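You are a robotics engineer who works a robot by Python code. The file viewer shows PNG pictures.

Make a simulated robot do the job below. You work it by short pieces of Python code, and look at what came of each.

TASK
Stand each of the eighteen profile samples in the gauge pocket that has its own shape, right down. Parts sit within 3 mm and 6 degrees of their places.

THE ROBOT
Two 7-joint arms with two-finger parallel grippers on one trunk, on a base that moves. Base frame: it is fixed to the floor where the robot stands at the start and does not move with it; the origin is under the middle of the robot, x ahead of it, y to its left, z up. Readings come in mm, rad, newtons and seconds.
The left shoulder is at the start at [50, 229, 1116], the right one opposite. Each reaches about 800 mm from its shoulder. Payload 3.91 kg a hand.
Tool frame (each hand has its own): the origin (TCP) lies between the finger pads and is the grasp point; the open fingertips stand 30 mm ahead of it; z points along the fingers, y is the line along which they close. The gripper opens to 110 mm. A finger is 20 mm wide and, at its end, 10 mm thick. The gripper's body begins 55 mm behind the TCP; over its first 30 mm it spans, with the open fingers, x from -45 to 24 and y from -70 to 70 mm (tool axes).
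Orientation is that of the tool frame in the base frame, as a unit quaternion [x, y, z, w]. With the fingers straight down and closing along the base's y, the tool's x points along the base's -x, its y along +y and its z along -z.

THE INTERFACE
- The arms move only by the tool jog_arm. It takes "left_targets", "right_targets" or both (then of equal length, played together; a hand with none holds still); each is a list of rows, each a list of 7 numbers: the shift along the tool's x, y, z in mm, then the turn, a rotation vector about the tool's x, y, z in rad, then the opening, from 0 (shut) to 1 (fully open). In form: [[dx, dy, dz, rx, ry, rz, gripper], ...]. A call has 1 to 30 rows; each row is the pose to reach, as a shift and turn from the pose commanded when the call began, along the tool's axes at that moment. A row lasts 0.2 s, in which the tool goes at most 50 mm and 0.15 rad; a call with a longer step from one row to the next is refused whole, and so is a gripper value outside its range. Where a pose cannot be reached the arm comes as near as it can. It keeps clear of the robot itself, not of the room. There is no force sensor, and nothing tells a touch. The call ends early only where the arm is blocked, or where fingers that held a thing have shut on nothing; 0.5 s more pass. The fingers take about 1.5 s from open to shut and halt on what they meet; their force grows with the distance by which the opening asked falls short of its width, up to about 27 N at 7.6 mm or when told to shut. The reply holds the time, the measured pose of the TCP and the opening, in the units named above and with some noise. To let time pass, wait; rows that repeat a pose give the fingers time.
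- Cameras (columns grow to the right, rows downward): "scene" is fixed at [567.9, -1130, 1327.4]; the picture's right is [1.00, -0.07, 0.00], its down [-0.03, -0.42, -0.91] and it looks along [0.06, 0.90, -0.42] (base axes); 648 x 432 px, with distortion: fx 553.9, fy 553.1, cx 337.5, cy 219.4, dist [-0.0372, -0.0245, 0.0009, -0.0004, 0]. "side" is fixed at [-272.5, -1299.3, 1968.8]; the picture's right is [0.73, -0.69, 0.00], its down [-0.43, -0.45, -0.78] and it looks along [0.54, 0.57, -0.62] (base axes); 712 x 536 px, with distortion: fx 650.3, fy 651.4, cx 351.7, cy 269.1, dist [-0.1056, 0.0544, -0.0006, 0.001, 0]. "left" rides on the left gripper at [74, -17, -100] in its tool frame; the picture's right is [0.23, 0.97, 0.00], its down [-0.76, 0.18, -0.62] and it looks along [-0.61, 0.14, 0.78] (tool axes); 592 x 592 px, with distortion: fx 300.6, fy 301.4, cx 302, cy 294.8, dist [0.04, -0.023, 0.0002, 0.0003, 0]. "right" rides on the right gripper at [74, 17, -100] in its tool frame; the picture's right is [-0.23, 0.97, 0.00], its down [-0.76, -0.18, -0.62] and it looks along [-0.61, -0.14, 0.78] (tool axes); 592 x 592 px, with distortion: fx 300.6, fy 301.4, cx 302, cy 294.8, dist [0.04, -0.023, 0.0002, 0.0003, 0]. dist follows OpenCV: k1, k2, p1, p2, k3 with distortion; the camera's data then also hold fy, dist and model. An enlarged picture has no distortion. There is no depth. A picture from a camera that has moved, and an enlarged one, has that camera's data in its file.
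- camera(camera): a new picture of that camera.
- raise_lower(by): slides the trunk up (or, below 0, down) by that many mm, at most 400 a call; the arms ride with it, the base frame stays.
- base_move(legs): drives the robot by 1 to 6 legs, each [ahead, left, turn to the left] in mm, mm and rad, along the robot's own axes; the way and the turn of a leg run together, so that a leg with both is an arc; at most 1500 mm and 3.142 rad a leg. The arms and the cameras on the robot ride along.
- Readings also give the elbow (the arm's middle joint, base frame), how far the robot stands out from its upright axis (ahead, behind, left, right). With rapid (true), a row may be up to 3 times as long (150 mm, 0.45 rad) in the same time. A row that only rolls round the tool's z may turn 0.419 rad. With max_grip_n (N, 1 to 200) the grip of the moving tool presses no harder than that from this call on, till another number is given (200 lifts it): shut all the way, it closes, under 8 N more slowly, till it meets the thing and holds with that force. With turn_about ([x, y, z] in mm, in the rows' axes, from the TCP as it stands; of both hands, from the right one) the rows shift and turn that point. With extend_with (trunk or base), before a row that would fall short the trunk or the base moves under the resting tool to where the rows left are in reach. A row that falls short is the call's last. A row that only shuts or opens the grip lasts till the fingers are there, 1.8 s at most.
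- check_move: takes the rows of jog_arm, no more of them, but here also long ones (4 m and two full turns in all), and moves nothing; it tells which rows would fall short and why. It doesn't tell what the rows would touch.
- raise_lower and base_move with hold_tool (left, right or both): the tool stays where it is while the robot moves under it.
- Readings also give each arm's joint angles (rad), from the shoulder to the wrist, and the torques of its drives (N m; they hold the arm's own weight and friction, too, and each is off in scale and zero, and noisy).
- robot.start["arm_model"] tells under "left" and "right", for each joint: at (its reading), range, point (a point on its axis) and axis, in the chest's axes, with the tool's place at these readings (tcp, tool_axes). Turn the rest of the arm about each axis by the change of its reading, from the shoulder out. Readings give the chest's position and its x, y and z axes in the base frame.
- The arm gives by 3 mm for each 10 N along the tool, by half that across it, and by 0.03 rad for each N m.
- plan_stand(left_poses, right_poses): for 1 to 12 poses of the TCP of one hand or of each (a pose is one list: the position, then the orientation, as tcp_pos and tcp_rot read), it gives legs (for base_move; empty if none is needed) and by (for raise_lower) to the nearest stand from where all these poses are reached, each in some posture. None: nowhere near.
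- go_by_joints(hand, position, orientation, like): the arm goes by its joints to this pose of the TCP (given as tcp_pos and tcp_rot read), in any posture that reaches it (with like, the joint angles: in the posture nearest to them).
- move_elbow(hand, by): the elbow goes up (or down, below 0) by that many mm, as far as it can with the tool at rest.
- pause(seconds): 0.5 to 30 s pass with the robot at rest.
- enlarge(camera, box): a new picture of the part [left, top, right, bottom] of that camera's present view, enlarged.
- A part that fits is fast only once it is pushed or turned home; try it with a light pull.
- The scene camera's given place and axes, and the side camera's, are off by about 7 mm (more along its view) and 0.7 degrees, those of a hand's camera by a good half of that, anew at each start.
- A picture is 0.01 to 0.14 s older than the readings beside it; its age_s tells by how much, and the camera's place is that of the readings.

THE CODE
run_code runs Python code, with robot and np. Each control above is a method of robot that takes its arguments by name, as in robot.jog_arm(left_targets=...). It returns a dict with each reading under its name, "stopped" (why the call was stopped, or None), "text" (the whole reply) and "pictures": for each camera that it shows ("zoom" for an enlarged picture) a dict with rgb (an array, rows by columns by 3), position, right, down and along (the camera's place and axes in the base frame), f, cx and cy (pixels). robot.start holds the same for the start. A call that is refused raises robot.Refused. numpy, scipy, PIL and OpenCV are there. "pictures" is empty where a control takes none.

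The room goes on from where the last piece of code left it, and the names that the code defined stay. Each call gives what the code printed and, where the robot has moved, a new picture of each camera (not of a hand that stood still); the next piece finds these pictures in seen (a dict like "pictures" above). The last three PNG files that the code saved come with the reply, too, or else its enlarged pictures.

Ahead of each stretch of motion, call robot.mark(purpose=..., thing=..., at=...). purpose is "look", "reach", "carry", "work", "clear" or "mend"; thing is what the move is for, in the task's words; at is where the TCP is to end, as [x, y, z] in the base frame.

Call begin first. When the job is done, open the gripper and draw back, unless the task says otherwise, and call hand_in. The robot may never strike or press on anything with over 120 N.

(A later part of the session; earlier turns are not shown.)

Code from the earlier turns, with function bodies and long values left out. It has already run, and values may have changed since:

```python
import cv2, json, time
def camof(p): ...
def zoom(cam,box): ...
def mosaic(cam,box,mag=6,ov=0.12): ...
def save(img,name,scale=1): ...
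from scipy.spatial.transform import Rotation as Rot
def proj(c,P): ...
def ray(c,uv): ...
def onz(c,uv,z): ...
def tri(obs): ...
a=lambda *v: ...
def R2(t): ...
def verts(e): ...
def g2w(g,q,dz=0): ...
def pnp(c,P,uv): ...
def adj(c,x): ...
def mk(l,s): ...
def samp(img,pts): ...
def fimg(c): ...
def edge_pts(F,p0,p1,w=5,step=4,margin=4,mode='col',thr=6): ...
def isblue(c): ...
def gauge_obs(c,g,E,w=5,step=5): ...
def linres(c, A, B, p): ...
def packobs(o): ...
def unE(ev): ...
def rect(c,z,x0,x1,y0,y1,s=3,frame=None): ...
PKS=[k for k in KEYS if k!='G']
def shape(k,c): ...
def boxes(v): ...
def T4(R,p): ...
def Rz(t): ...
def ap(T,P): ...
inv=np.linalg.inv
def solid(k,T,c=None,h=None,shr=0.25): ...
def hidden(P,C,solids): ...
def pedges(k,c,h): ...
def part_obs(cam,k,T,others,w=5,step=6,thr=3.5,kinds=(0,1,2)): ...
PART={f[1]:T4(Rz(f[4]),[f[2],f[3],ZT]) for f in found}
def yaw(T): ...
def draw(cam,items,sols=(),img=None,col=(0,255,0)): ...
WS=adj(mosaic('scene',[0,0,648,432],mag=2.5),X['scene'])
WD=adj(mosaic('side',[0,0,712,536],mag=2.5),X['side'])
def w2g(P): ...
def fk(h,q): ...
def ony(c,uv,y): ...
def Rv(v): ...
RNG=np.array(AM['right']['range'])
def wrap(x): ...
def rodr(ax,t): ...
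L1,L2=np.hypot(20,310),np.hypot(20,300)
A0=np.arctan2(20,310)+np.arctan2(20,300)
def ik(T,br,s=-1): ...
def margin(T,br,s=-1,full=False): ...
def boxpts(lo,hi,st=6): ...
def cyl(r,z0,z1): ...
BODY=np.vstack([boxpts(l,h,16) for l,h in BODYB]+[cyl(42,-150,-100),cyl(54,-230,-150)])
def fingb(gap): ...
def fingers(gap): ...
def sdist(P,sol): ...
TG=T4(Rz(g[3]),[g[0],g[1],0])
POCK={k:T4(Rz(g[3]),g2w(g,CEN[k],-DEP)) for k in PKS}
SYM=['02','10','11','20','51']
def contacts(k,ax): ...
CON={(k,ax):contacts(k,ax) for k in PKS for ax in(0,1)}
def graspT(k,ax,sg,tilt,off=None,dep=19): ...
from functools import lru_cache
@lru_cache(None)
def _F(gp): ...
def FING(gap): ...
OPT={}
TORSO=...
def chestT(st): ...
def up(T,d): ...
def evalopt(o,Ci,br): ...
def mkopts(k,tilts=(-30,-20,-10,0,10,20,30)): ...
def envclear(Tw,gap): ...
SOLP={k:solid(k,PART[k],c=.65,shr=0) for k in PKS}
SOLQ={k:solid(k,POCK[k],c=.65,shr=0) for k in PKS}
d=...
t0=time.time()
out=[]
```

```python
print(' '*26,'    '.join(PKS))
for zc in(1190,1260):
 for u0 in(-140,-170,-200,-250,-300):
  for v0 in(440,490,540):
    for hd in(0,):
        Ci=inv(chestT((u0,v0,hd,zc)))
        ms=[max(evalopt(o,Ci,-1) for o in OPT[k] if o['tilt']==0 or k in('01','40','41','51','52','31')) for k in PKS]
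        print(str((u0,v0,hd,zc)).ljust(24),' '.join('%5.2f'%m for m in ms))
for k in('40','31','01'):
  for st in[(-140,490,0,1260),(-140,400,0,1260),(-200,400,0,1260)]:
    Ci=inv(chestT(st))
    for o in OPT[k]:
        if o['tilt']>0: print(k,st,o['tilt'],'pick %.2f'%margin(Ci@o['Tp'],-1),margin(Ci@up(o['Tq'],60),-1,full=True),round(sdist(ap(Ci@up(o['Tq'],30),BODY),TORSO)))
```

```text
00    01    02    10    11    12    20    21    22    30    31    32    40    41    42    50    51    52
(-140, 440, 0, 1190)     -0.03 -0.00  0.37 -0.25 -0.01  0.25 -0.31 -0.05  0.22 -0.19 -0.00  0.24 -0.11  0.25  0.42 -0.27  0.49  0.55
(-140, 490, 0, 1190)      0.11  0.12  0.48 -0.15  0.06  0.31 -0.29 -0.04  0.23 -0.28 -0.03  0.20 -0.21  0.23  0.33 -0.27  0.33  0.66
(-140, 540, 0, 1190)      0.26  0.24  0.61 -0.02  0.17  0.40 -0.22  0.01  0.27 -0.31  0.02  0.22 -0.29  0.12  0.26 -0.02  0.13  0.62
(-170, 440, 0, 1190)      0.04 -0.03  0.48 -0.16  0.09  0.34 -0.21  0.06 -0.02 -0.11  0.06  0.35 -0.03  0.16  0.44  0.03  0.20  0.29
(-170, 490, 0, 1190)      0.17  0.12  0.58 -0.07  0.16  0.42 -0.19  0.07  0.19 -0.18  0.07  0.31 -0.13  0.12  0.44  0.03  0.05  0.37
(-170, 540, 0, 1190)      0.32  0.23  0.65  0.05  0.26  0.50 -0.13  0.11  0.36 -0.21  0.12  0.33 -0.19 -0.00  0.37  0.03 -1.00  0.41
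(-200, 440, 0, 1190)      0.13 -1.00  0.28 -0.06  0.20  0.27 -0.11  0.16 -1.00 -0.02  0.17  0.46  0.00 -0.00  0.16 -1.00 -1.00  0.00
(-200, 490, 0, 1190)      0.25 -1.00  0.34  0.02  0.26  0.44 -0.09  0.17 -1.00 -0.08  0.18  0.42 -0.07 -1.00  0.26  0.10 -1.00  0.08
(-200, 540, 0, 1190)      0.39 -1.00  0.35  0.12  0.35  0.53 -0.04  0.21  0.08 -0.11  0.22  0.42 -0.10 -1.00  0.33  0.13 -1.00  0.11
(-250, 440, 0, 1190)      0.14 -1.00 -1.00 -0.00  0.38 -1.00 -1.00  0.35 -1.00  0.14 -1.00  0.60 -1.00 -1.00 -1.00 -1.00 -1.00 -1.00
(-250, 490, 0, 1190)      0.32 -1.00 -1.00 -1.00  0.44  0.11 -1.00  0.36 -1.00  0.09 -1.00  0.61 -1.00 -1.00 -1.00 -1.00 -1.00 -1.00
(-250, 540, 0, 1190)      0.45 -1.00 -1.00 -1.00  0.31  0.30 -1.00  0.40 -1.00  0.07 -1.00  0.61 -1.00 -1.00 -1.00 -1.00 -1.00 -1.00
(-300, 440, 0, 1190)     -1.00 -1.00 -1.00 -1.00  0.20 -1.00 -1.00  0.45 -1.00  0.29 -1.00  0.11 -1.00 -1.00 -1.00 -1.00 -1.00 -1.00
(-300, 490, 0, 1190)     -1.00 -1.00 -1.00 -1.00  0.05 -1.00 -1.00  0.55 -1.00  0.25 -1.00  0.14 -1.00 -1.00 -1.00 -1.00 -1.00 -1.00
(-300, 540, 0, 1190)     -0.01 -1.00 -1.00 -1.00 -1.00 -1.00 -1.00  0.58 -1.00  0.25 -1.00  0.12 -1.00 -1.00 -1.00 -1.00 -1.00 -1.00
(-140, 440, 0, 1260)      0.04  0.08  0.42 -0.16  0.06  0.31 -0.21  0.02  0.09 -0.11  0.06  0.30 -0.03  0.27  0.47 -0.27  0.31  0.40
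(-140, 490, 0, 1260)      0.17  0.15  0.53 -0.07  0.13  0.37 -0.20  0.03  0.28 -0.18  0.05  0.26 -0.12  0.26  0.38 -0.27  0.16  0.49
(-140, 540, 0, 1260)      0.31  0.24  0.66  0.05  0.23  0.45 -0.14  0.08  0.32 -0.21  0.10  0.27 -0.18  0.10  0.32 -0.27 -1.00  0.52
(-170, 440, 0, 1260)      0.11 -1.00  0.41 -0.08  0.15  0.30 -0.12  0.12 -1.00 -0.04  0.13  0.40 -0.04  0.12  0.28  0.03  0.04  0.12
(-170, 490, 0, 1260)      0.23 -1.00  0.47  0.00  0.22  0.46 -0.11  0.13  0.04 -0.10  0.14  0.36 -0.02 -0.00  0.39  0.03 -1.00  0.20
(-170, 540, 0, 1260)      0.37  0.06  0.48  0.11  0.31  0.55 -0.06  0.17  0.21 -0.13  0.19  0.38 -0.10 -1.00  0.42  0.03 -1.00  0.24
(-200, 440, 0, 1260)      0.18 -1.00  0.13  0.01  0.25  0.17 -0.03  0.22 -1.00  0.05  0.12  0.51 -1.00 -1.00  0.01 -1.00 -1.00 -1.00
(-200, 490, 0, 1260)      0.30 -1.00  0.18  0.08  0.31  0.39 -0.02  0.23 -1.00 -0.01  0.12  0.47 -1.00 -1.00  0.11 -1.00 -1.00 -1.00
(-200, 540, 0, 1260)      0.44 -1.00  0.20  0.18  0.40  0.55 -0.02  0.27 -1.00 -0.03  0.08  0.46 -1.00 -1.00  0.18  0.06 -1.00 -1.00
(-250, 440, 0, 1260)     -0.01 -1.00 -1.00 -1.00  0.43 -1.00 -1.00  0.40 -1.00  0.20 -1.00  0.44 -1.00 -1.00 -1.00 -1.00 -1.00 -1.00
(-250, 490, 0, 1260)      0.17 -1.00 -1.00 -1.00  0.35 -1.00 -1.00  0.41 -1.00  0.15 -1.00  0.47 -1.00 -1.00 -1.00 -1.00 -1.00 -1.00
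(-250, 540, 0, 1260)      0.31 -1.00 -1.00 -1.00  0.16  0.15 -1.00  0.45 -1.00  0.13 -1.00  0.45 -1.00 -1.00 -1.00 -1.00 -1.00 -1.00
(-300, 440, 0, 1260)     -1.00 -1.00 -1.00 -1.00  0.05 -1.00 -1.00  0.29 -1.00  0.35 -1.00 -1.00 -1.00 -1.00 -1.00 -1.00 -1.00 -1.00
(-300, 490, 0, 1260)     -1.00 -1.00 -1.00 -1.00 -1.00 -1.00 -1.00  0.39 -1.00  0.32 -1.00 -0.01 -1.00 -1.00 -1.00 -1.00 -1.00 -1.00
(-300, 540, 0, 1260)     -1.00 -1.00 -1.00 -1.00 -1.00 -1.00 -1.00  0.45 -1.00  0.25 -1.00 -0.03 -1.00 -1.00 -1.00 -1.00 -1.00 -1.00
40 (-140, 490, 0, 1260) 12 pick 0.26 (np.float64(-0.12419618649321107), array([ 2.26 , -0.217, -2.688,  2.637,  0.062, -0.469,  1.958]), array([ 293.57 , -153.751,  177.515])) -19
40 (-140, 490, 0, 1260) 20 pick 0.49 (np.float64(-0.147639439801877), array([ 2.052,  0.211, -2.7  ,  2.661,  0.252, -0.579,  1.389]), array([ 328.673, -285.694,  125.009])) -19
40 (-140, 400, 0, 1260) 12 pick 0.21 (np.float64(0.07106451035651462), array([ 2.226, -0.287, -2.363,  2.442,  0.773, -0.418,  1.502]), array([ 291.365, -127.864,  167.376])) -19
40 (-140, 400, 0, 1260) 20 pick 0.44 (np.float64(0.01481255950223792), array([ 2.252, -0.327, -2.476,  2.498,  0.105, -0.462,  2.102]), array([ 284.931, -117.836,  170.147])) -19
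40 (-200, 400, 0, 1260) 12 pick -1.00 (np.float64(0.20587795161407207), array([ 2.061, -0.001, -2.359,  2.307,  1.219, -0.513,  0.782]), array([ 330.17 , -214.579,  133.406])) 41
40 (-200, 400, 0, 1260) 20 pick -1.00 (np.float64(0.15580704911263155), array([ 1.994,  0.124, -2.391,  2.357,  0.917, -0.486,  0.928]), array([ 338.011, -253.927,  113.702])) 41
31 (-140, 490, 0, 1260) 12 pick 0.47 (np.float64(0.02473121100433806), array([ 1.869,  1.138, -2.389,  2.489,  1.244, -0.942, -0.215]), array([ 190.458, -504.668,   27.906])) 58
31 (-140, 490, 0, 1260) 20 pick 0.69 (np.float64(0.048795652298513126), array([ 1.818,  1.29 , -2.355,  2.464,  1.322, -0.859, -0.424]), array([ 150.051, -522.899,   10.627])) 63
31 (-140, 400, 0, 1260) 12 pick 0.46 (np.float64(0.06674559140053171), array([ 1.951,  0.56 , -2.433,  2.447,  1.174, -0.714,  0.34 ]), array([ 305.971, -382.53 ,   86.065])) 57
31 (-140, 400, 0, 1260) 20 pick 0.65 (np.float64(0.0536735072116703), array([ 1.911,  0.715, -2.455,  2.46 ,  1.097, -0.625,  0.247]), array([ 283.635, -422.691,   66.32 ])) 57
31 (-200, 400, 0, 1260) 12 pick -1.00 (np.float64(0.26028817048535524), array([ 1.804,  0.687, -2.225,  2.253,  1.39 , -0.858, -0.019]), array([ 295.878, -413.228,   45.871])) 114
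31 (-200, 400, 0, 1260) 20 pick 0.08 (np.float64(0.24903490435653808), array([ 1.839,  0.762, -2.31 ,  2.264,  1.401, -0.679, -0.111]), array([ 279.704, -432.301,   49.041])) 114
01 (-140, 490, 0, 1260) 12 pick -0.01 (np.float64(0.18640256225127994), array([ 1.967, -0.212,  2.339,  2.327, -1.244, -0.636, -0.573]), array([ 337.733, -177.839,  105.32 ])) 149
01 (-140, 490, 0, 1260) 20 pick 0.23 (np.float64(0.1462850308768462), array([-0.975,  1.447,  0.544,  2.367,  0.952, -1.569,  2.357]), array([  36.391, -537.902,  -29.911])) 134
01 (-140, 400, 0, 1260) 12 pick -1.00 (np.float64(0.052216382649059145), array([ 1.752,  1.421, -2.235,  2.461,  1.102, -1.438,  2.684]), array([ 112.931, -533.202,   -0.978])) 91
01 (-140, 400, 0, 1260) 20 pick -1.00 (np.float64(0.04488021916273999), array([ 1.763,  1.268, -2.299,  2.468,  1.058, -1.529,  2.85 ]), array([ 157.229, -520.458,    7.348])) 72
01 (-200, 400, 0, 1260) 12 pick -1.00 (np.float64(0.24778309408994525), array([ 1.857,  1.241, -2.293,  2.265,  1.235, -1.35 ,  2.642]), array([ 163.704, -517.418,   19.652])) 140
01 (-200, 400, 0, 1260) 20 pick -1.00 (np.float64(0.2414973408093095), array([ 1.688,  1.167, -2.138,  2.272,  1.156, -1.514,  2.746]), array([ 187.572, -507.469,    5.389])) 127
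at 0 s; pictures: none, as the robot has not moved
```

```python
def margin(T,br,s=-1,full=False):
    o=ik(T,br,s)
    if o is None: return (-1,None,None) if full else -1
    Q,el,d=o; m=np.minimum(Q-RNG[:,0],RNG[:,1]-Q).min(1); m=np.minimum(m,(608-d)/100)
    m=np.where((el[:,1]*s<200)&(el[:,0]<290),-1,m)
    i=np.argmax(m)
    return (m[i],Q[i],el[i]) if full else m[i]
BACK=('01','40','41','51','52','31')
BADAX={('10',0),('11',0),('12',0),('50',0),('02',0),('20',0),('21',0)}
OP2={k:[o for o in OPT[k] if (k,o['ax']) not in BADAX and (o['tilt']==0 or (k in BACK and o['tilt']>0))] for k in PKS}
OP2['12']=[o for o in OPT['12'] if o['tilt']==0]
print({k:len(v) for k,v in OP2.items()},[(o['ax'],o['sg'],o['ec']) for o in OP2['12']])
def standok(st):
    P=np.array([[85,230],[85,-230]])@R2(np.radians(st[2])).T+st[:2]
    return P[:,0].max()<-18.5-28
t0=time.time();TAB={1:[],-1:[]};ST=[]
for u0 in(-135,-155,-175,-200,-225,-250,-280):
  for v0 in(280,320,360,400,440,480,520,560,600):
    for hd in(-15,0,10,20,30):
      for zc in(1200,1260):
        st=(u0,v0,hd,zc)
        if not standok(st): continue
        Ci=inv(chestT(st));ST.append(st)
        for br in(1,-1): TAB[br].append([max(evalopt(o,Ci,br) for o in OP2[k]) for k in PKS])
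print(time.time()-t0,len(ST))
for br in(1,-1):
    Tb=np.array(TAB[br]); pm=np.maximum(Tb[:,None],Tb[None]); sc=pm.min(-1)+.3*np.minimum(pm,.35).mean(-1)
    print('branch',br,{k:(round(float(Tb[:,i].max()),2),ST[Tb[:,i].argmax()]) for i,k in enumerate(PKS) if Tb[:,i].max()<.4})
    for f in np.argsort(-sc.ravel())[:16:2]:
        i,j=divmod(f,len(ST));print(ST[i],ST[j],pm[i,j].min().round(2),{k:round(float(m),2) for k,m in zip(PKS,pm[i,j]) if m<.22})
```

```text
{'00': 4, '01': 2, '02': 4, '10': 4, '11': 4, '12': 4, '20': 4, '21': 2, '22': 4, '30': 4, '31': 3, '32': 4, '40': 2, '41': 2, '42': 4, '50': 2, '51': 4, '52': 2} [(0, 1, np.float64(47.42038715526462)), (0, -1, np.float64(24.879999999999995)), (1, 1, np.float64(18.549173116867564)), (1, -1, np.float64(18.549173116867564))]
19.028787851333618 378
branch 1 {'10': (0.35, (-250, 600, 30, 1260)), '20': (0.19, (-225, 280, 0, 1200)), '31': (0.33, (-250, 600, 30, 1260)), '40': (0.21, (-225, 280, 20, 1200)), '50': (0.37, (-250, 360, 30, 1200))}
(-250, 320, 30, 1260) (-250, 600, 30, 1200) 0.03 {'20': 0.08, '30': 0.03, '40': 0.14, '50': 0.07}
(-250, 320, 30, 1260) (-280, 560, 30, 1200) 0.03 {'20': 0.03, '30': 0.03, '40': 0.14, '50': 0.07}
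(-250, 560, 30, 1260) (-250, 320, 30, 1260) 0.03 {'20': 0.03, '21': 0.21, '30': 0.03, '40': 0.14, '50': 0.07}
(-250, 600, 30, 1200) (-225, 320, 20, 1200) 0.02 {'20': 0.08, '30': 0.06, '40': 0.16, '50': 0.02}
(-225, 600, 20, 1200) (-250, 320, 30, 1260) 0.02 {'20': 0.02, '21': 0.22, '30': 0.03, '40': 0.14, '50': 0.07}
(-250, 320, 30, 1260) (-225, 600, 20, 1260) 0.02 {'20': 0.02, '30': 0.03, '40': 0.14, '50': 0.07}
(-225, 320, 20, 1200) (-225, 600, 20, 1260) 0.02 {'20': 0.02, '30': 0.06, '40': 0.16, '50': 0.02}
(-280, 560, 30, 1200) (-225, 320, 20, 1200) 0.02 {'20': 0.03, '30': 0.06, '40': 0.16, '50': 0.02}
branch -1 {'10': (0.35, (-250, 600, 30, 1260)), '20': (0.19, (-225, 280, 0, 1200)), '31': (0.33, (-250, 600, 30, 1260)), '40': (0.21, (-225, 280, 20, 1200)), '41': (0.3, (-135, 400, 0, 1260)), '50': (0.37, (-250, 360, 30, 1200))}
(-250, 320, 30, 1260) (-250, 600, 30, 1200) 0.03 {'20': 0.08, '30': 0.03, '40': 0.14, '50': 0.07}
(-250, 320, 30, 1260) (-280, 560, 30, 1200) 0.03 {'20': 0.03, '30': 0.03, '40': 0.14, '50': 0.07}
(-250, 320, 30, 1260) (-250, 560, 30, 1260) 0.03 {'20': 0.03, '21': 0.21, '30': 0.03, '40': 0.14, '50': 0.07}
(-250, 320, 30, 1260) (-225, 600, 20, 1200) 0.02 {'20': 0.02, '21': 0.22, '30': 0.03, '40': 0.14, '50': 0.07}
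(-225, 600, 20, 1260) (-250, 320, 30, 1260) 0.02 {'20': 0.02, '30': 0.03, '40': 0.14, '50': 0.07}
(-250, 600, 30, 1200) (-225, 320, 20, 1200) 0.02 {'20': 0.08, '30': 0.06, '40': 0.16, '50': 0.02}
(-225, 320, 20, 1200) (-225, 600, 20, 1260) 0.02 {'20': 0.02, '30': 0.06, '40': 0.16, '50': 0.02}
(-280, 560, 30, 1200) (-225, 320, 20, 1200) 0.02 {'20': 0.03, '30': 0.06, '40': 0.16, '50': 0.02}
at 0 s; pictures: none, as the robot has not moved
```

```python
BADAX={('10',0),('11',0),('12',0),('02',0)}
OP2={k:[o for o in OPT[k] if (k,o['ax']) not in BADAX and (abs(o['tilt'])!=12 or k in BACK)] for k in PKS}
t0=time.time();Tb=[];ST=[]
for u0 in(-135,-155,-175,-200,-225,-250,-280):
  for v0 in(320,360,400,440,480,520,560,600):
    for hd in(-10,0,10,20):
      for zc in(1200,1260):
        st=(u0,v0,hd,zc)
        if not standok(st): continue
        Ci=inv(chestT(st));ST.append(st)
        Tb.append([max(evalopt(o,Ci,-1) for o in OP2[k]) for k in PKS])
print(time.time()-t0,len(ST))
Tb=np.array(Tb)
print({k:(round(float(Tb[:,i].max()),2),ST[Tb[:,i].argmax()]) for i,k in enumerate(PKS) if Tb[:,i].max()<.4})
for ex in([],['40']):
    I=[i for i,k in enumerate(PKS) if k not in ex]
    pm=np.maximum(Tb[:,None],Tb[None]); sc=pm[...,I].min(-1)+.3*np.minimum(pm[...,I],.35).mean(-1)
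    for f in np.argsort(-sc.ravel())[:20:2]:
        i,j=divmod(f,len(ST));print(ST[i],ST[j],{k:round(float(m),2) for k,m in zip(PKS,pm[i,j]) if m<.28})
    print()
```

```text
28.92593550682068 320
{'31': (0.29, (-225, 600, 20, 1260)), '40': (0.16, (-225, 320, 20, 1200)), '41': (0.3, (-135, 400, 0, 1260))}
(-225, 320, 20, 1200) (-225, 600, 20, 1260) {'30': 0.26, '40': 0.16, '41': 0.23}
(-225, 600, 20, 1200) (-225, 320, 20, 1200) {'20': 0.24, '30': 0.26, '31': 0.23, '40': 0.16, '41': 0.23}
(-250, 600, 20, 1200) (-225, 320, 20, 1200) {'01': 0.26, '30': 0.26, '40': 0.16, '41': 0.23}
(-175, 600, 10, 1260) (-225, 320, 20, 1200) {'20': 0.22, '30': 0.26, '31': 0.21, '40': 0.16, '41': 0.23}
(-225, 320, 20, 1200) (-200, 600, 10, 1200) {'20': 0.2, '30': 0.26, '31': 0.22, '40': 0.16, '41': 0.23}
(-225, 320, 20, 1200) (-155, 600, 0, 1260) {'20': 0.22, '30': 0.26, '31': 0.24, '40': 0.16, '41': 0.23}
(-200, 600, 10, 1260) (-225, 320, 20, 1200) {'01': 0.23, '20': 0.26, '30': 0.26, '31': 0.28, '40': 0.16, '41': 0.23}
(-225, 560, 20, 1260) (-225, 320, 20, 1200) {'20': 0.19, '30': 0.26, '31': 0.21, '40': 0.16, '41': 0.23}
(-225, 320, 20, 1200) (-135, 600, 0, 1260) {'20': 0.18, '30': 0.26, '31': 0.18, '40': 0.16, '41': 0.23}
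(-175, 600, 0, 1200) (-225, 320, 20, 1200) {'01': 0.24, '20': 0.22, '30': 0.26, '31': 0.24, '40': 0.16, '41': 0.23}

(-175, 320, 10, 1260) (-225, 600, 20, 1260) {'40': 0.01, '41': 0.26, '50': 0.23}
(-225, 600, 20, 1260) (-225, 320, 20, 1200) {'30': 0.26, '40': 0.16, '41': 0.23}
(-250, 600, 20, 1200) (-175, 320, 10, 1260) {'01': 0.26, '40': 0.01, '41': 0.26, '50': 0.23}
(-250, 600, 20, 1200) (-225, 320, 20, 1200) {'01': 0.26, '30': 0.26, '40': 0.16, '41': 0.23}
(-175, 320, 10, 1260) (-200, 600, 10, 1260) {'01': 0.23, '20': 0.26, '31': 0.28, '40': 0.01, '41': 0.26, '50': 0.23}
(-225, 320, 20, 1200) (-200, 600, 10, 1260) {'01': 0.23, '20': 0.26, '30': 0.26, '31': 0.28, '40': 0.16, '41': 0.23}
(-225, 600, 20, 1200) (-225, 320, 20, 1200) {'20': 0.24, '30': 0.26, '31': 0.23, '40': 0.16, '41': 0.23}
(-175, 320, 10, 1260) (-225, 600, 20, 1200) {'20': 0.24, '31': 0.23, '40': 0.01, '41': 0.26, '50': 0.23}
(-225, 600, 20, 1260) (-175, 320, 10, 1200) {'30': 0.22, '40': -0.01, '41': 0.27}
(-175, 320, 10, 1200) (-225, 600, 20, 1200) {'20': 0.24, '30': 0.22, '31': 0.23, '40': -0.1, '41': 0.27}
at 0 s; pictures: none, as the robot has not moved
```

```python
for st in[(-185,600,5,1250),(-200,320,15,1220)]:
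    Ci=inv(chestT(st));print(st,standok(st),chestT(st)[:3,3])
    for k in PKS:
        s=''
        for br in(-1,1):
            L=sorted([(min(evalopt(o,Ci,br),.35)-abs(o['tilt'])*.002,i) for i,o in enumerate(OP2[k])],reverse=True)[:2]
            for m,i in L:
                o=OP2[k][i]
                if m>0:
                    a_,b_=margin(Ci@o['Tp'],br,full=True),margin(Ci@up(o['Tq'],60),br,full=True)
                    s+=' [%.2f a%d s%+d t%d f%d q7 %.1f>%.1f]'%(m,o['ax'],o['sg'],o['tilt'],o['fl'],a_[1][6],b_[1][6])
            s+=' ||'
        print(k,s)
r=robot.check_move(right_targets=[[-200,100,150,0,0,0,1],[-200,100,150,0,0,1.5,1],[-200,100,150,0,0,0,1],[-200,100,150,0,0,-1.5,1]]);print(r)
r=robot.check_move(left_targets=[[60,200,0,0,0,0,1],[130,420,0,0,0,-0.5,1]]);print(r)
```

```text
(-185, 600, 5, 1250) True [ 227.223   16.425 1250.   ]
00  [0.35 a1 s-1 t0 f0 q7 -2.5>1.0] [0.35 a1 s+1 t0 f0 q7 0.7>-2.1] || [0.35 a1 s-1 t0 f0 q7 0.7>-2.1] [0.35 a1 s+1 t0 f0 q7 -2.5>1.0] ||
01  [0.18 a0 s+1 t20 f0 q7 -0.4>2.2] || [0.15 a0 s+1 t20 f0 q7 2.5>-0.9] ||
02  [0.35 a1 s-1 t0 f1 q7 2.2>0.0] [0.35 a1 s-1 t0 f0 q7 2.2>1.5] || [0.35 a1 s-1 t0 f1 q7 -1.0>1.5] [0.35 a1 s-1 t0 f0 q7 -1.0>0.0] ||
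10  [0.31 a1 s-1 t20 f0 q7 1.6>1.5] [0.31 a1 s+1 t-20 f0 q7 -1.6>0.2] || [0.31 a1 s-1 t20 f0 q7 -1.6>0.2] [0.31 a1 s+1 t-20 f0 q7 1.6>1.5] ||
11  [0.35 a1 s-1 t0 f1 q7 -0.8>0.3] [0.35 a1 s-1 t0 f0 q7 -0.8>1.2] || [0.35 a1 s-1 t0 f1 q7 2.4>1.2] [0.35 a1 s-1 t0 f0 q7 2.4>0.3] ||
12  [0.35 a1 s-1 t0 f0 q7 0.9>1.5] [0.35 a1 s+1 t0 f0 q7 -2.2>0.3] || [0.35 a1 s-1 t0 f0 q7 -2.2>0.3] [0.35 a1 s+1 t0 f0 q7 0.9>1.5] ||
20  [0.20 a0 s-1 t-20 f1 q7 -2.0>-0.6] [0.20 a0 s+1 t20 f1 q7 1.2>2.6] || [0.20 a0 s-1 t-20 f1 q7 1.2>2.6] [0.20 a0 s+1 t20 f1 q7 -2.0>-0.6] ||
21  [0.31 a1 s-1 t20 f0 q7 1.4>-2.6] [0.31 a1 s+1 t-20 f0 q7 -1.7>0.5] || [0.31 a1 s-1 t20 f0 q7 -1.7>0.5] [0.31 a1 s+1 t-20 f0 q7 1.4>-2.6] ||
22  [0.35 a1 s+1 t0 f0 q7 -0.2>0.6] [0.35 a0 s-1 t0 f0 q7 -1.8>-1.0] || [0.35 a1 s-1 t0 f0 q7 -0.2>0.6] [0.35 a0 s-1 t0 f0 q7 1.4>2.2] ||
30  [0.07 a1 s-1 t20 f0 q7 2.1>-2.2] [0.07 a1 s+1 t-20 f0 q7 -1.1>1.0] || [0.07 a1 s-1 t20 f0 q7 -1.1>1.0] [0.07 a1 s+1 t-20 f0 q7 2.1>-2.2] ||
31  [0.22 a0 s-1 t20 f0 q7 0.3>-1.1] [0.22 a0 s+1 t-20 f0 q7 -2.4>2.1] || [0.22 a0 s-1 t20 f0 q7 -2.4>2.1] [0.22 a0 s+1 t-20 f0 q7 -0.0>-1.1] ||
32  [0.35 a0 s+1 t0 f0 q7 -0.2>2.4] [0.35 a1 s-1 t0 f0 q7 1.4>-2.2] || [0.35 a0 s-1 t0 f0 q7 -0.2>2.4] [0.35 a1 s-1 t0 f0 q7 -1.8>0.9] ||
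40  || ||
41  || ||
42  [0.35 a1 s-1 t0 f0 q7 0.5>-1.9] [0.35 a1 s+1 t0 f0 q7 -2.6>1.2] || [0.35 a1 s-1 t0 f0 q7 -2.6>1.2] [0.35 a1 s+1 t0 f0 q7 0.5>-1.9] ||
50  [0.14 a1 s-1 t20 f0 q7 -1.3>-1.6] || [0.14 a1 s-1 t20 f0 q7 1.9>1.5] ||
51  || ||
52  [0.26 a1 s-1 t20 f0 q7 -0.1>-2.0] [0.03 a1 s-1 t12 f0 q7 -0.1>-1.9] || [0.23 a1 s-1 t20 f0 q7 2.7>1.1] [0.03 a1 s-1 t12 f0 q7 2.9>1.2] ||
(-200, 320, 15, 1220) True [ 186.88 -261.06 1220.  ]
00  || ||
01  || ||
02  [0.31 a1 s-1 t-20 f1 q7 2.5>0.8] [0.31 a1 s+1 t20 f1 q7 -0.5>-2.3] || [0.31 a1 s-1 t-20 f1 q7 -0.5>-2.3] [0.31 a1 s+1 t20 f1 q7 2.5>0.8] ||
10  || ||
11  [0.20 a1 s-1 t20 f0 q7 1.6>-1.9] [0.20 a1 s-1 t-20 f1 q7 0.9>1.2] || [0.20 a1 s-1 t20 f0 q7 -1.6>1.2] [0.20 a1 s-1 t-20 f1 q7 -2.3>-1.9] ||
12  [0.31 a1 s-1 t20 f0 q7 1.3>-2.1] [0.31 a1 s+1 t-20 f0 q7 -1.8>1.1] || [0.31 a1 s-1 t20 f0 q7 -1.8>1.1] [0.31 a1 s+1 t-20 f0 q7 1.3>-2.1] ||
20  [0.03 a1 s-1 t20 f0 q7 2.2>-1.5] [0.03 a1 s+1 t20 f1 q7 -0.0>-1.5] || [0.03 a1 s-1 t20 f0 q7 -0.2>1.6] [0.03 a1 s+1 t20 f1 q7 2.7>1.6] ||
21  [0.27 a1 s-1 t20 f0 q7 1.9>-1.7] [0.27 a1 s+1 t-20 f0 q7 -1.3>1.4] || [0.27 a1 s-1 t20 f0 q7 -1.3>1.4] [0.27 a1 s+1 t-20 f0 q7 1.9>-1.7] ||
22  [0.05 a1 s-1 t-20 f0 q7 2.9>-1.1] [0.05 a1 s+1 t20 f0 q7 0.1>2.0] || [0.05 a1 s-1 t-20 f0 q7 0.1>2.0] ||
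30  [0.19 a1 s-1 t20 f0 q7 2.7>-1.4] [0.09 a0 s-1 t-20 f0 q7 -1.8>0.5] || [0.19 a1 s-1 t20 f0 q7 -0.4>1.7] [0.09 a0 s-1 t-20 f0 q7 1.3>-2.6] ||
31  [0.13 a0 s-1 t0 f0 q7 0.7>0.4] [0.09 a0 s-1 t12 f0 q7 1.2>0.4] || [0.13 a0 s-1 t0 f0 q7 -2.6>-2.8] [0.09 a0 s-1 t12 f0 q7 -1.9>-2.7] ||
32  [0.35 a1 s-1 t0 f0 q7 2.0>-1.4] [0.35 a1 s+1 t0 f0 q7 -1.1>1.7] || [0.35 a1 s-1 t0 f0 q7 -1.1>1.7] [0.35 a1 s+1 t0 f0 q7 2.0>-1.4] ||
40  [0.15 a0 s-1 t12 f0 q7 -0.1>1.0] [0.08 a0 s-1 t20 f0 q7 -0.1>1.4] || [0.15 a0 s-1 t12 f0 q7 2.8>-2.2] [0.08 a0 s-1 t20 f0 q7 -2.7>-1.7] ||
41  [0.23 a0 s+1 t12 f0 q7 -0.3>-2.8] [0.20 a0 s+1 t20 f0 q7 0.2>-2.8] || [0.31 a0 s+1 t12 f0 q7 2.5>0.4] [0.25 a0 s+1 t20 f0 q7 2.0>0.3] ||
42  [0.31 a1 s-1 t20 f0 q7 1.2>-1.8] [0.31 a1 s+1 t-20 f0 q7 -1.9>1.4] || [0.31 a1 s-1 t20 f0 q7 -1.9>1.4] [0.31 a1 s+1 t-20 f0 q7 1.2>-1.8] ||
50  [0.31 a0 s-1 t20 f0 q7 1.3>0.9] [0.31 a0 s+1 t-20 f0 q7 -1.8>-2.3] || [0.31 a0 s-1 t20 f0 q7 -1.8>-2.3] [0.31 a0 s+1 t-20 f0 q7 1.3>0.9] ||
51  [0.32 a1 s-1 t12 f1 q7 0.3>2.1] [0.32 a1 s-1 t12 f0 q7 0.3>-1.4] || [0.32 a1 s-1 t12 f1 q7 -2.5>-1.1] [0.32 a1 s-1 t12 f0 q7 -2.5>1.8] ||
52  [0.16 a1 s-1 t20 f0 q7 0.3>-1.7] || [0.16 a1 s-1 t20 f0 q7 -2.4>1.4] ||
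{'stopped': None, 'text': 'right hand would fall short: row 4 (row 4: joint 1, 7 at its end (1 is at the shoulder); short by 1.0 mm and 1.012 rad; another posture of the arm reaches the last pose; with extend_with the robot looks for a place from which the rows are in reach)', 'right hand would fall short': 'row 4 (row 4: joint 1, 7 at its end (1 is at the shoulder); short by 1.0 mm and 1.012 rad; another posture of the arm reaches the last pose; with extend_with the robot looks for a place from which the rows are in reach)', 'pictures': {}}
{'stopped': None, 'text': 'left hand would fall short: row 2 (row 2: joint 1, 6 at its end (1 is at the shoulder); short by 41.0 mm and 0.087 rad; another posture of the arm reaches the last pose; with extend_with the robot looks for a place from which the rows are in reach)', 'left hand would fall short': 'row 2 (row 2: joint 1, 6 at its end (1 is at the shoulder); short by 41.0 mm and 0.087 rad; another posture of the arm reaches the last pose; with extend_with the robot looks for a place from which the rows are in reach)', 'pictures': {}}
at 0 s; pictures: scene, side
```

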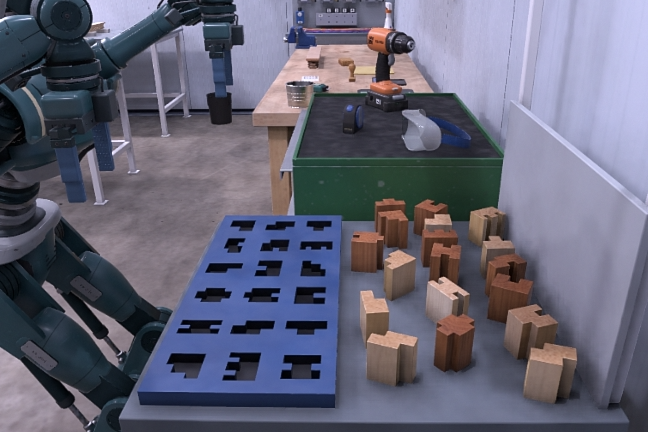

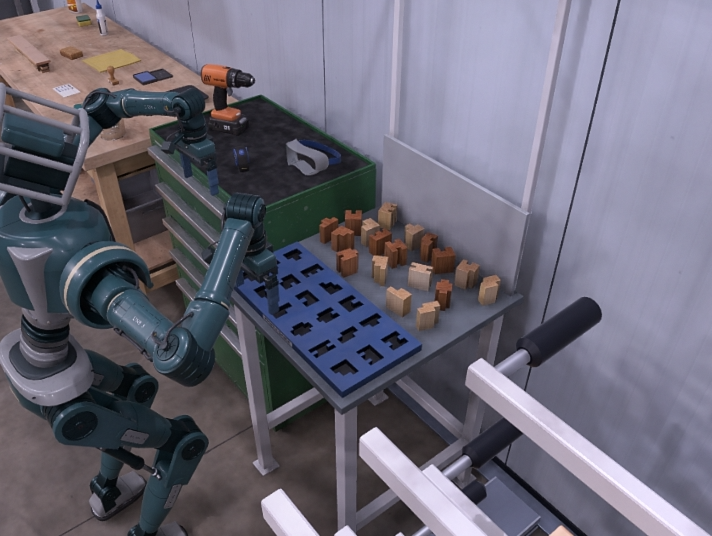

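```python
PH=np.radians(np.arange(0,181,5))
def ik2(T,br,ph=PH,s=-1):
    sh=a(50,229*s,0);W=T[:3,3]-190*T[:3,2]-sh;d=np.linalg.norm(W)
    c=(d*d-L1**2-L2**2)/(2*L1*L2)
    if abs(c)>=1: return None
    q4=np.arccos(c)+A0;R4=rodr([0,-1,0],q4);e0=a(20,0,-310);w0=(e0+R4@a(-20,0,-300))/d
    n0=e0-w0*(e0@w0);n0/=np.linalg.norm(n0);w=W/d;n1=a(0,0,1)-w*w[2];n1/=np.linalg.norm(n1)
    Ra=np.stack([w,n1,np.cross(w,n1)],1)@np.stack([w0,n0,np.cross(w0,n0)],0)
    R=rodr(w,-s*np.asarray(ph))@Ra
    b=np.arcsin(np.clip(-R[:,1,2],-1,1));a1=np.arctan2(R[:,0,2],R[:,2,2]);c1=np.arctan2(R[:,1,0],R[:,1,1])
    M=np.swapaxes(R@R4,1,2)@T[:3,:3]@np.diag([-1,1,-1.])
    be=-br*np.arccos(np.clip(M[:,2,2],-1,1));sg=np.sign(be)
    al=np.arctan2(M[:,1,2]*sg,M[:,0,2]*sg);ga=np.arctan2(M[:,2,1]*sg,-M[:,2,0]*sg)
    return np.stack([-a1,s*b,s*c1,np.full(len(b),q4),s*al,-be,s*ga],1),sh+R@e0,d
def margs(T,br,ph=PH,s=-1):
    o=ik2(T,br,ph,s)
    if o is None: return np.full(len(ph),-1.),np.zeros((len(ph),7)),np.zeros((len(ph),3))
    Q,el,d=o; m=np.minimum(Q-RNG[:,0],RNG[:,1]-Q).min(1); m=np.minimum(m,(608-d)/100)
    m=np.minimum(m,1.5-Q[:,1]); m=np.where((el[:,1]*s<200)&(el[:,0]<290),-1,m)
    return m,Q,el
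PN=np.radians(np.arange(20,101,10))
def ev2(o,Ci,br,full=False):
    m1,Q1,_=margs(Ci@o['Tp'],br,PN)
    if m1.max()<0 and not full: return -1
    m2,Q2,_=margs(Ci@up(o['Tq'],55),br,PN); m=np.minimum(m1,m2)
    if m.max()>0 or full: m=np.minimum(m,(sdist(ap(Ci@up(o['Tq'],30),BODY),TORSO)-10)/100)
    return (m,Q1,Q2) if full else np.sort(m)[-2]
t0=time.time();TAB={1:[],-1:[]};ST=[]
for u0 in(-135,-155,-175,-200,-225,-250):
  for v0 in(280,320,360,400,520,560,600,640):
    for hd in(-10,0,10,20):
      for zc in(1190,1230,1270):
        st=(u0,v0,hd,zc)
        if not standok(st): continue
        Ci=inv(chestT(st));ST.append(st)
        for br in(1,-1):TAB[br].append([max(ev2(o,Ci,br) for o in OP2[k]) for k in PKS])
print(time.time()-t0,len(ST))
for br in(1,-1):
    Tb=np.array(TAB[br]);print('branch',br,{k:(round(float(Tb[:,i].max()),2),ST[Tb[:,i].argmax()]) for i,k in enumerate(PKS) if Tb[:,i].max()<.4})
    pm=np.maximum(Tb[:,None],Tb[None]); sc=pm.min(-1)+np.minimum(pm,.3).mean(-1)
    for f in np.argsort(-sc.ravel())[:16:2]:
        i,j=divmod(f,len(ST));print(ST[i],ST[j],{k:round(float(m),2) for k,m in zip(PKS,pm[i,j]) if m<.25})
```

```text
52.44239592552185 384
branch 1 {'00': (0.24, (-225, 560, 0, 1270)), '01': (0.09, (-135, 520, 0, 1230)), '10': (0.33, (-225, 400, 0, 1270)), '31': (0.26, (-175, 280, 10, 1270)), '40': (0.24, (-225, 280, 20, 1230)), '41': (0.22, (-175, 280, 10, 1190))}
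(-225, 280, 20, 1190) (-175, 640, 0, 1270) {'00': 0.16, '01': 0.08, '02': 0.24, '10': 0.13, '20': 0.12, '31': 0.18, '40': 0.21, '41': 0.12, '52': 0.08}
(-200, 280, 10, 1190) (-135, 520, 0, 1270) {'00': 0.13, '01': 0.06, '10': 0.15, '12': 0.24, '20': 0.19, '22': 0.21, '31': 0.2, '40': 0.18, '41': 0.19}
(-135, 520, 0, 1270) (-225, 280, 20, 1230) {'00': 0.13, '01': 0.06, '02': 0.16, '10': 0.15, '20': 0.16, '22': 0.21, '31': 0.21, '40': 0.24, '41': 0.19}
(-135, 520, 0, 1270) (-200, 280, 10, 1230) {'00': 0.13, '01': 0.06, '10': 0.15, '12': 0.24, '20': 0.23, '22': 0.21, '31': 0.23, '40': 0.09, '41': 0.19}
(-135, 520, 0, 1270) (-225, 280, 20, 1270) {'00': 0.13, '01': 0.06, '02': 0.23, '10': 0.15, '12': 0.24, '20': 0.21, '22': 0.21, '31': 0.22, '40': 0.14, '41': 0.19}
(-175, 280, 10, 1270) (-135, 520, 0, 1270) {'00': 0.13, '01': 0.06, '10': 0.15, '12': 0.24, '20': 0.21, '22': 0.21, '40': 0.07, '41': 0.19, '51': 0.24}
(-200, 320, 10, 1230) (-135, 520, 0, 1270) {'00': 0.13, '01': 0.06, '10': 0.15, '12': 0.24, '20': 0.15, '22': 0.21, '31': 0.16, '40': 0.17, '41': 0.19}
(-135, 520, 0, 1270) (-200, 320, 10, 1270) {'00': 0.13, '01': 0.06, '10': 0.15, '12': 0.24, '20': 0.17, '22': 0.21, '31': 0.22, '40': 0.08, '41': 0.19}
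branch -1 {'00': (0.24, (-225, 560, 0, 1270)), '01': (0.21, (-135, 520, 0, 1270)), '10': (0.33, (-225, 400, 0, 1270)), '31': (0.26, (-175, 280, 10, 1270)), '40': (0.24, (-225, 280, 20, 1230)), '41': (0.29, (-135, 400, 0, 1230))}
(-225, 280, 20, 1230) (-155, 520, 0, 1270) {'00': 0.13, '01': 0.13, '02': 0.24, '10': 0.16, '20': 0.16, '31': 0.21, '40': 0.24, '41': 0.2}
(-225, 280, 20, 1230) (-155, 560, 0, 1270) {'00': 0.13, '01': 0.21, '02': 0.21, '10': 0.14, '20': 0.16, '31': 0.21, '40': 0.24, '41': 0.2}
(-155, 520, 0, 1270) (-200, 320, 10, 1230) {'00': 0.13, '01': 0.13, '10': 0.16, '20': 0.15, '31': 0.2, '40': 0.2, '41': 0.18}
(-200, 320, 10, 1230) (-155, 560, 0, 1270) {'00': 0.13, '01': 0.21, '10': 0.14, '12': 0.24, '20': 0.15, '31': 0.2, '40': 0.2, '41': 0.18}
(-155, 520, 0, 1270) (-225, 280, 20, 1270) {'00': 0.13, '01': 0.13, '02': 0.24, '10': 0.16, '20': 0.21, '31': 0.22, '40': 0.14, '41': 0.18}
(-155, 520, 0, 1270) (-200, 280, 10, 1190) {'00': 0.13, '01': 0.13, '10': 0.16, '20': 0.19, '31': 0.22, '40': 0.18, '41': 0.15}
(-155, 560, 0, 1270) (-200, 280, 10, 1190) {'00': 0.13, '01': 0.21, '10': 0.14, '12': 0.24, '20': 0.19, '31': 0.22, '40': 0.18, '41': 0.15}
(-225, 280, 20, 1270) (-155, 560, 0, 1270) {'00': 0.13, '01': 0.21, '02': 0.23, '10': 0.14, '12': 0.24, '20': 0.21, '31': 0.22, '40': 0.14, '41': 0.18}
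at 0 s; pictures: none, as the robot has not moved
```

```python
SA=(-155,550,0,1270);SB=(-212,300,15,1230)
def listopts(Ci,ks,n=4):
    for k in ks:
        L=sorted([(min(ev2(o,Ci,-1),.3)-abs(o['tilt'])*.001,i) for i,o in enumerate(OP2[k])],reverse=True)[:n]; s=''
        for m,i in L:
            if m>0.03:
                o=OP2[k][i];mm,Q1,Q2=ev2(o,Ci,-1,True);j=mm.argmax();ok=np.degrees(PN[mm>0.03]).round()
                s+=' [%d: %.2f a%d s%+d t%d f%d ph%d-%d q7 %.1f>%.1f]'%(i,m,o['ax'],o['sg'],o['tilt'],o['fl'],ok.min(),ok.max(),Q1[j,6],Q2[j,6])
        print(k,s)
for st in(SA,SB):
    print(st,standok(st),chestT(st)[:3,3]);listopts(inv(chestT(st)),PKS)
def Tof(r,h='right'): return T4(Rot.from_quat(r[h+'_tcp_rot']).as_matrix(),r[h+'_tcp_pos'])
def rowsof(T0,Ts,gs):
    out=[]
    for T,gp in zip(Ts,gs):
        Dl=inv(T0)@T; out.append([float(x) for x in np.r_[Dl[:3,3],Rot.from_matrix(Dl[:3,:3]).as_rotvec(),np.clip(gp/110,0,1)]])
    return out
RD=np.diag([-1,1,-1.]);TL0=Tof(robot.start,'left')
for p,yw in[((340,340,1070),0),((340,340,1070),.4),((360,300,1080),.3),((330,380,1060),.5)]:
    T=T4(Rz(yw)@RD,p);print(p,yw,robot.check_move(left_targets=rowsof(TL0,[T],[110]))['text'])
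```

```text
(-155, 550, 0, 1270) True [ 252.563  -36.091 1270.   ]
00  [5: 0.11 a1 s+1 t-20 f0 ph90-100 q7 0.5>0.2]
01  [1: 0.17 a0 s+1 t20 f0 ph90-100 q7 0.1>2.1]
02  [11: 0.19 a1 s-1 t20 f1 ph90-100 q7 2.4>0.1] [4: 0.19 a1 s+1 t20 f0 ph90-100 q7 -1.1>0.1] [7: 0.18 a1 s-1 t-20 f1 ph60-100 q7 2.1>0.2] [0: 0.18 a1 s+1 t-20 f0 ph60-100 q7 -0.7>0.2]
10  [10: 0.12 a1 s-1 t20 f0 ph90-100 q7 1.7>-2.7] [0: 0.12 a1 s+1 t-20 f0 ph90-100 q7 -1.5>0.5]
11  [9: 0.21 a1 s-1 t0 f1 ph90-100 q7 0.4>0.4] [8: 0.21 a1 s-1 t0 f0 ph90-100 q7 0.4>-2.7] [3: 0.21 a1 s+1 t0 f1 ph90-100 q7 -2.7>-2.7] [2: 0.21 a1 s+1 t0 f0 ph90-100 q7 -2.7>0.4]
12  [5: 0.23 a1 s-1 t20 f0 ph60-100 q7 1.5>-2.7] [0: 0.23 a1 s+1 t-20 f0 ph60-100 q7 -1.7>0.4] [3: 0.18 a1 s-1 t-20 f0 ph90-100 q7 0.6>-2.7] [2: 0.18 a1 s+1 t20 f0 ph90-100 q7 -2.5>0.4]
20  [19: 0.11 a1 s-1 t-20 f1 ph90-100 q7 2.3>0.8] [17: 0.11 a1 s+1 t20 f1 ph90-100 q7 -0.8>-2.4]
21  [11: 0.19 a1 s-1 t20 f0 ph70-100 q7 1.7>-2.4] [6: 0.19 a1 s+1 t-20 f0 ph70-100 q7 -1.5>0.8] [0: 0.18 a0 s+1 t-20 f0 ph90-100 q7 -0.4>2.0] [5: 0.16 a0 s-1 t20 f0 ph90-100 q7 2.8>-1.1]
22  [2: 0.28 a0 s-1 t-20 f0 ph60-100 q7 -1.3>-0.5] [3: 0.21 a0 s-1 t0 f0 ph70-100 q7 -1.7>-0.8] [1: 0.21 a0 s+1 t0 f0 ph70-100 q7 1.4>2.3] [6: 0.20 a1 s+1 t0 f0 ph70-100 q7 -0.1>0.7]
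30  [11: 0.06 a1 s-1 t20 f0 ph70-100 q7 2.3>-1.9]
31  [2: 0.11 a0 s-1 t12 f0 ph80-100 q7 0.7>-0.7] [3: 0.10 a0 s-1 t20 f0 ph90-100 q7 0.9>-0.9] [0: 0.10 a0 s+1 t-20 f0 ph90-100 q7 -2.2>2.3]
32  [10: 0.30 a1 s-1 t0 f0 ph60-100 q7 1.6>-1.9] [7: 0.30 a1 s+1 t0 f0 ph60-100 q7 -1.6>1.2] [1: 0.30 a0 s+1 t0 f0 ph60-100 q7 -0.0>2.6] [11: 0.28 a1 s-1 t20 f0 ph60-100 q7 1.9>-2.2]
40 
41 
42  [8: 0.30 a1 s-1 t0 f0 ph50-100 q7 0.6>-1.7] [7: 0.30 a1 s+1 t0 f0 ph50-100 q7 -2.5>1.4] [4: 0.30 a0 s-1 t0 f0 ph50-100 q7 2.2>-0.1] [9: 0.28 a1 s-1 t20 f0 ph50-100 q7 1.0>-2.0]
50  [9: 0.26 a1 s-1 t20 f0 ph40-100 q7 -1.2>-1.5]
51 
52  [1: 0.28 a1 s-1 t20 f0 ph40-100 q7 0.5>-2.0] [0: 0.10 a1 s-1 t12 f0 ph40-100 q7 0.3>-1.9]
(-212, 300, 15, 1230) True [ 173.115 -279.888 1230.   ]
00 
01 
02  [7: 0.20 a1 s-1 t-20 f1 ph70-100 q7 2.5>0.8] [5: 0.20 a1 s+1 t20 f1 ph70-100 q7 -0.6>-2.3] [9: 0.08 a1 s-1 t0 f1 ph80-100 q7 2.6>1.0] [8: 0.08 a1 s-1 t0 f0 ph80-100 q7 2.6>-2.2]
10 
11  [7: 0.28 a1 s-1 t-20 f1 ph70-100 q7 0.9>1.3] [5: 0.28 a1 s+1 t20 f1 ph70-100 q7 -2.2>-1.9] [10: 0.28 a1 s-1 t20 f0 ph70-100 q7 1.5>-1.9] [0: 0.28 a1 s+1 t-20 f0 ph70-100 q7 -1.7>1.3]
12  [5: 0.24 a1 s-1 t20 f0 ph60-100 q7 1.3>-2.0] [0: 0.24 a1 s+1 t-20 f0 ph60-100 q7 -1.9>1.1]
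20  [17: 0.13 a1 s+1 t20 f1 ph60-100 q7 0.0>-1.5] [11: 0.11 a0 s-1 t20 f1 ph40-100 q7 -2.1>-2.5] [4: 0.11 a0 s+1 t20 f0 ph50-100 q7 2.0>-2.5] [6: 0.11 a0 s-1 t-20 f0 ph50-100 q7 -1.2>0.6]
21  [11: 0.28 a1 s-1 t20 f0 ph50-100 q7 1.9>-1.7] [6: 0.28 a1 s+1 t-20 f0 ph50-100 q7 -1.2>1.4] [2: 0.17 a0 s+1 t20 f0 ph50-100 q7 -0.1>-2.8] [10: 0.16 a1 s-1 t0 f0 ph50-100 q7 1.5>-1.3]
22 
30  [3: 0.28 a0 s-1 t-20 f0 ph60-100 q7 -1.7>0.6] [2: 0.28 a0 s+1 t20 f0 ph60-100 q7 1.4>-2.5] [11: 0.27 a1 s-1 t20 f0 ph50-100 q7 2.7>-1.3] [6: 0.25 a1 s+1 t-20 f0 ph50-100 q7 -0.4>1.7]
31  [2: 0.19 a0 s-1 t12 f0 ph50-100 q7 1.2>0.4] [3: 0.14 a0 s-1 t20 f0 ph50-100 q7 1.4>0.4] [0: 0.14 a0 s+1 t-20 f0 ph50-90 q7 -1.7>-2.7]
32  [10: 0.30 a1 s-1 t0 f0 ph40-100 q7 2.0>-1.5] [7: 0.30 a1 s+1 t0 f0 ph40-100 q7 -1.2>1.7] [11: 0.28 a1 s-1 t20 f0 ph40-100 q7 2.2>-1.8] [9: 0.28 a1 s-1 t-20 f0 ph50-100 q7 1.5>-1.0]
40  [1: 0.20 a0 s-1 t20 f0 ph40-100 q7 0.3>1.1]
41  [0: 0.18 a0 s+1 t12 f0 ph40-100 q7 0.1>-2.8] [1: 0.15 a0 s+1 t20 f0 ph50-100 q7 0.2>-2.8]
42  [9: 0.28 a1 s-1 t20 f0 ph40-100 q7 1.2>-1.8] [6: 0.28 a1 s+1 t-20 f0 ph40-100 q7 -1.9>1.4] [3: 0.28 a0 s-1 t-20 f0 ph40-100 q7 2.2>0.0] [4: 0.07 a0 s-1 t0 f0 ph40-100 q7 2.2>-0.0]
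50  [3: 0.19 a0 s-1 t20 f0 ph40-100 q7 1.2>0.9] [0: 0.19 a0 s+1 t-20 f0 ph40-100 q7 -2.0>-2.3] [9: 0.09 a1 s-1 t20 f0 ph40-100 q7 -1.0>-1.6] [4: 0.09 a1 s+1 t-20 f0 ph40-100 q7 2.2>1.5]
51  [3: 0.28 a1 s-1 t20 f1 ph50-100 q7 0.8>2.1] [2: 0.28 a1 s-1 t20 f0 ph50-100 q7 0.8>-1.5] [1: 0.21 a1 s-1 t12 f1 ph40-100 q7 0.6>2.1] [0: 0.21 a1 s-1 t12 f0 ph40-100 q7 0.6>-1.6]
52 
(340, 340, 1070) 0 every row is in reach
(340, 340, 1070) 0.4 every row is in reach
(360, 300, 1080) 0.3 every row is in reach
(330, 380, 1060) 0.5 every row is in reach
at 0 s; pictures: scene, side
```

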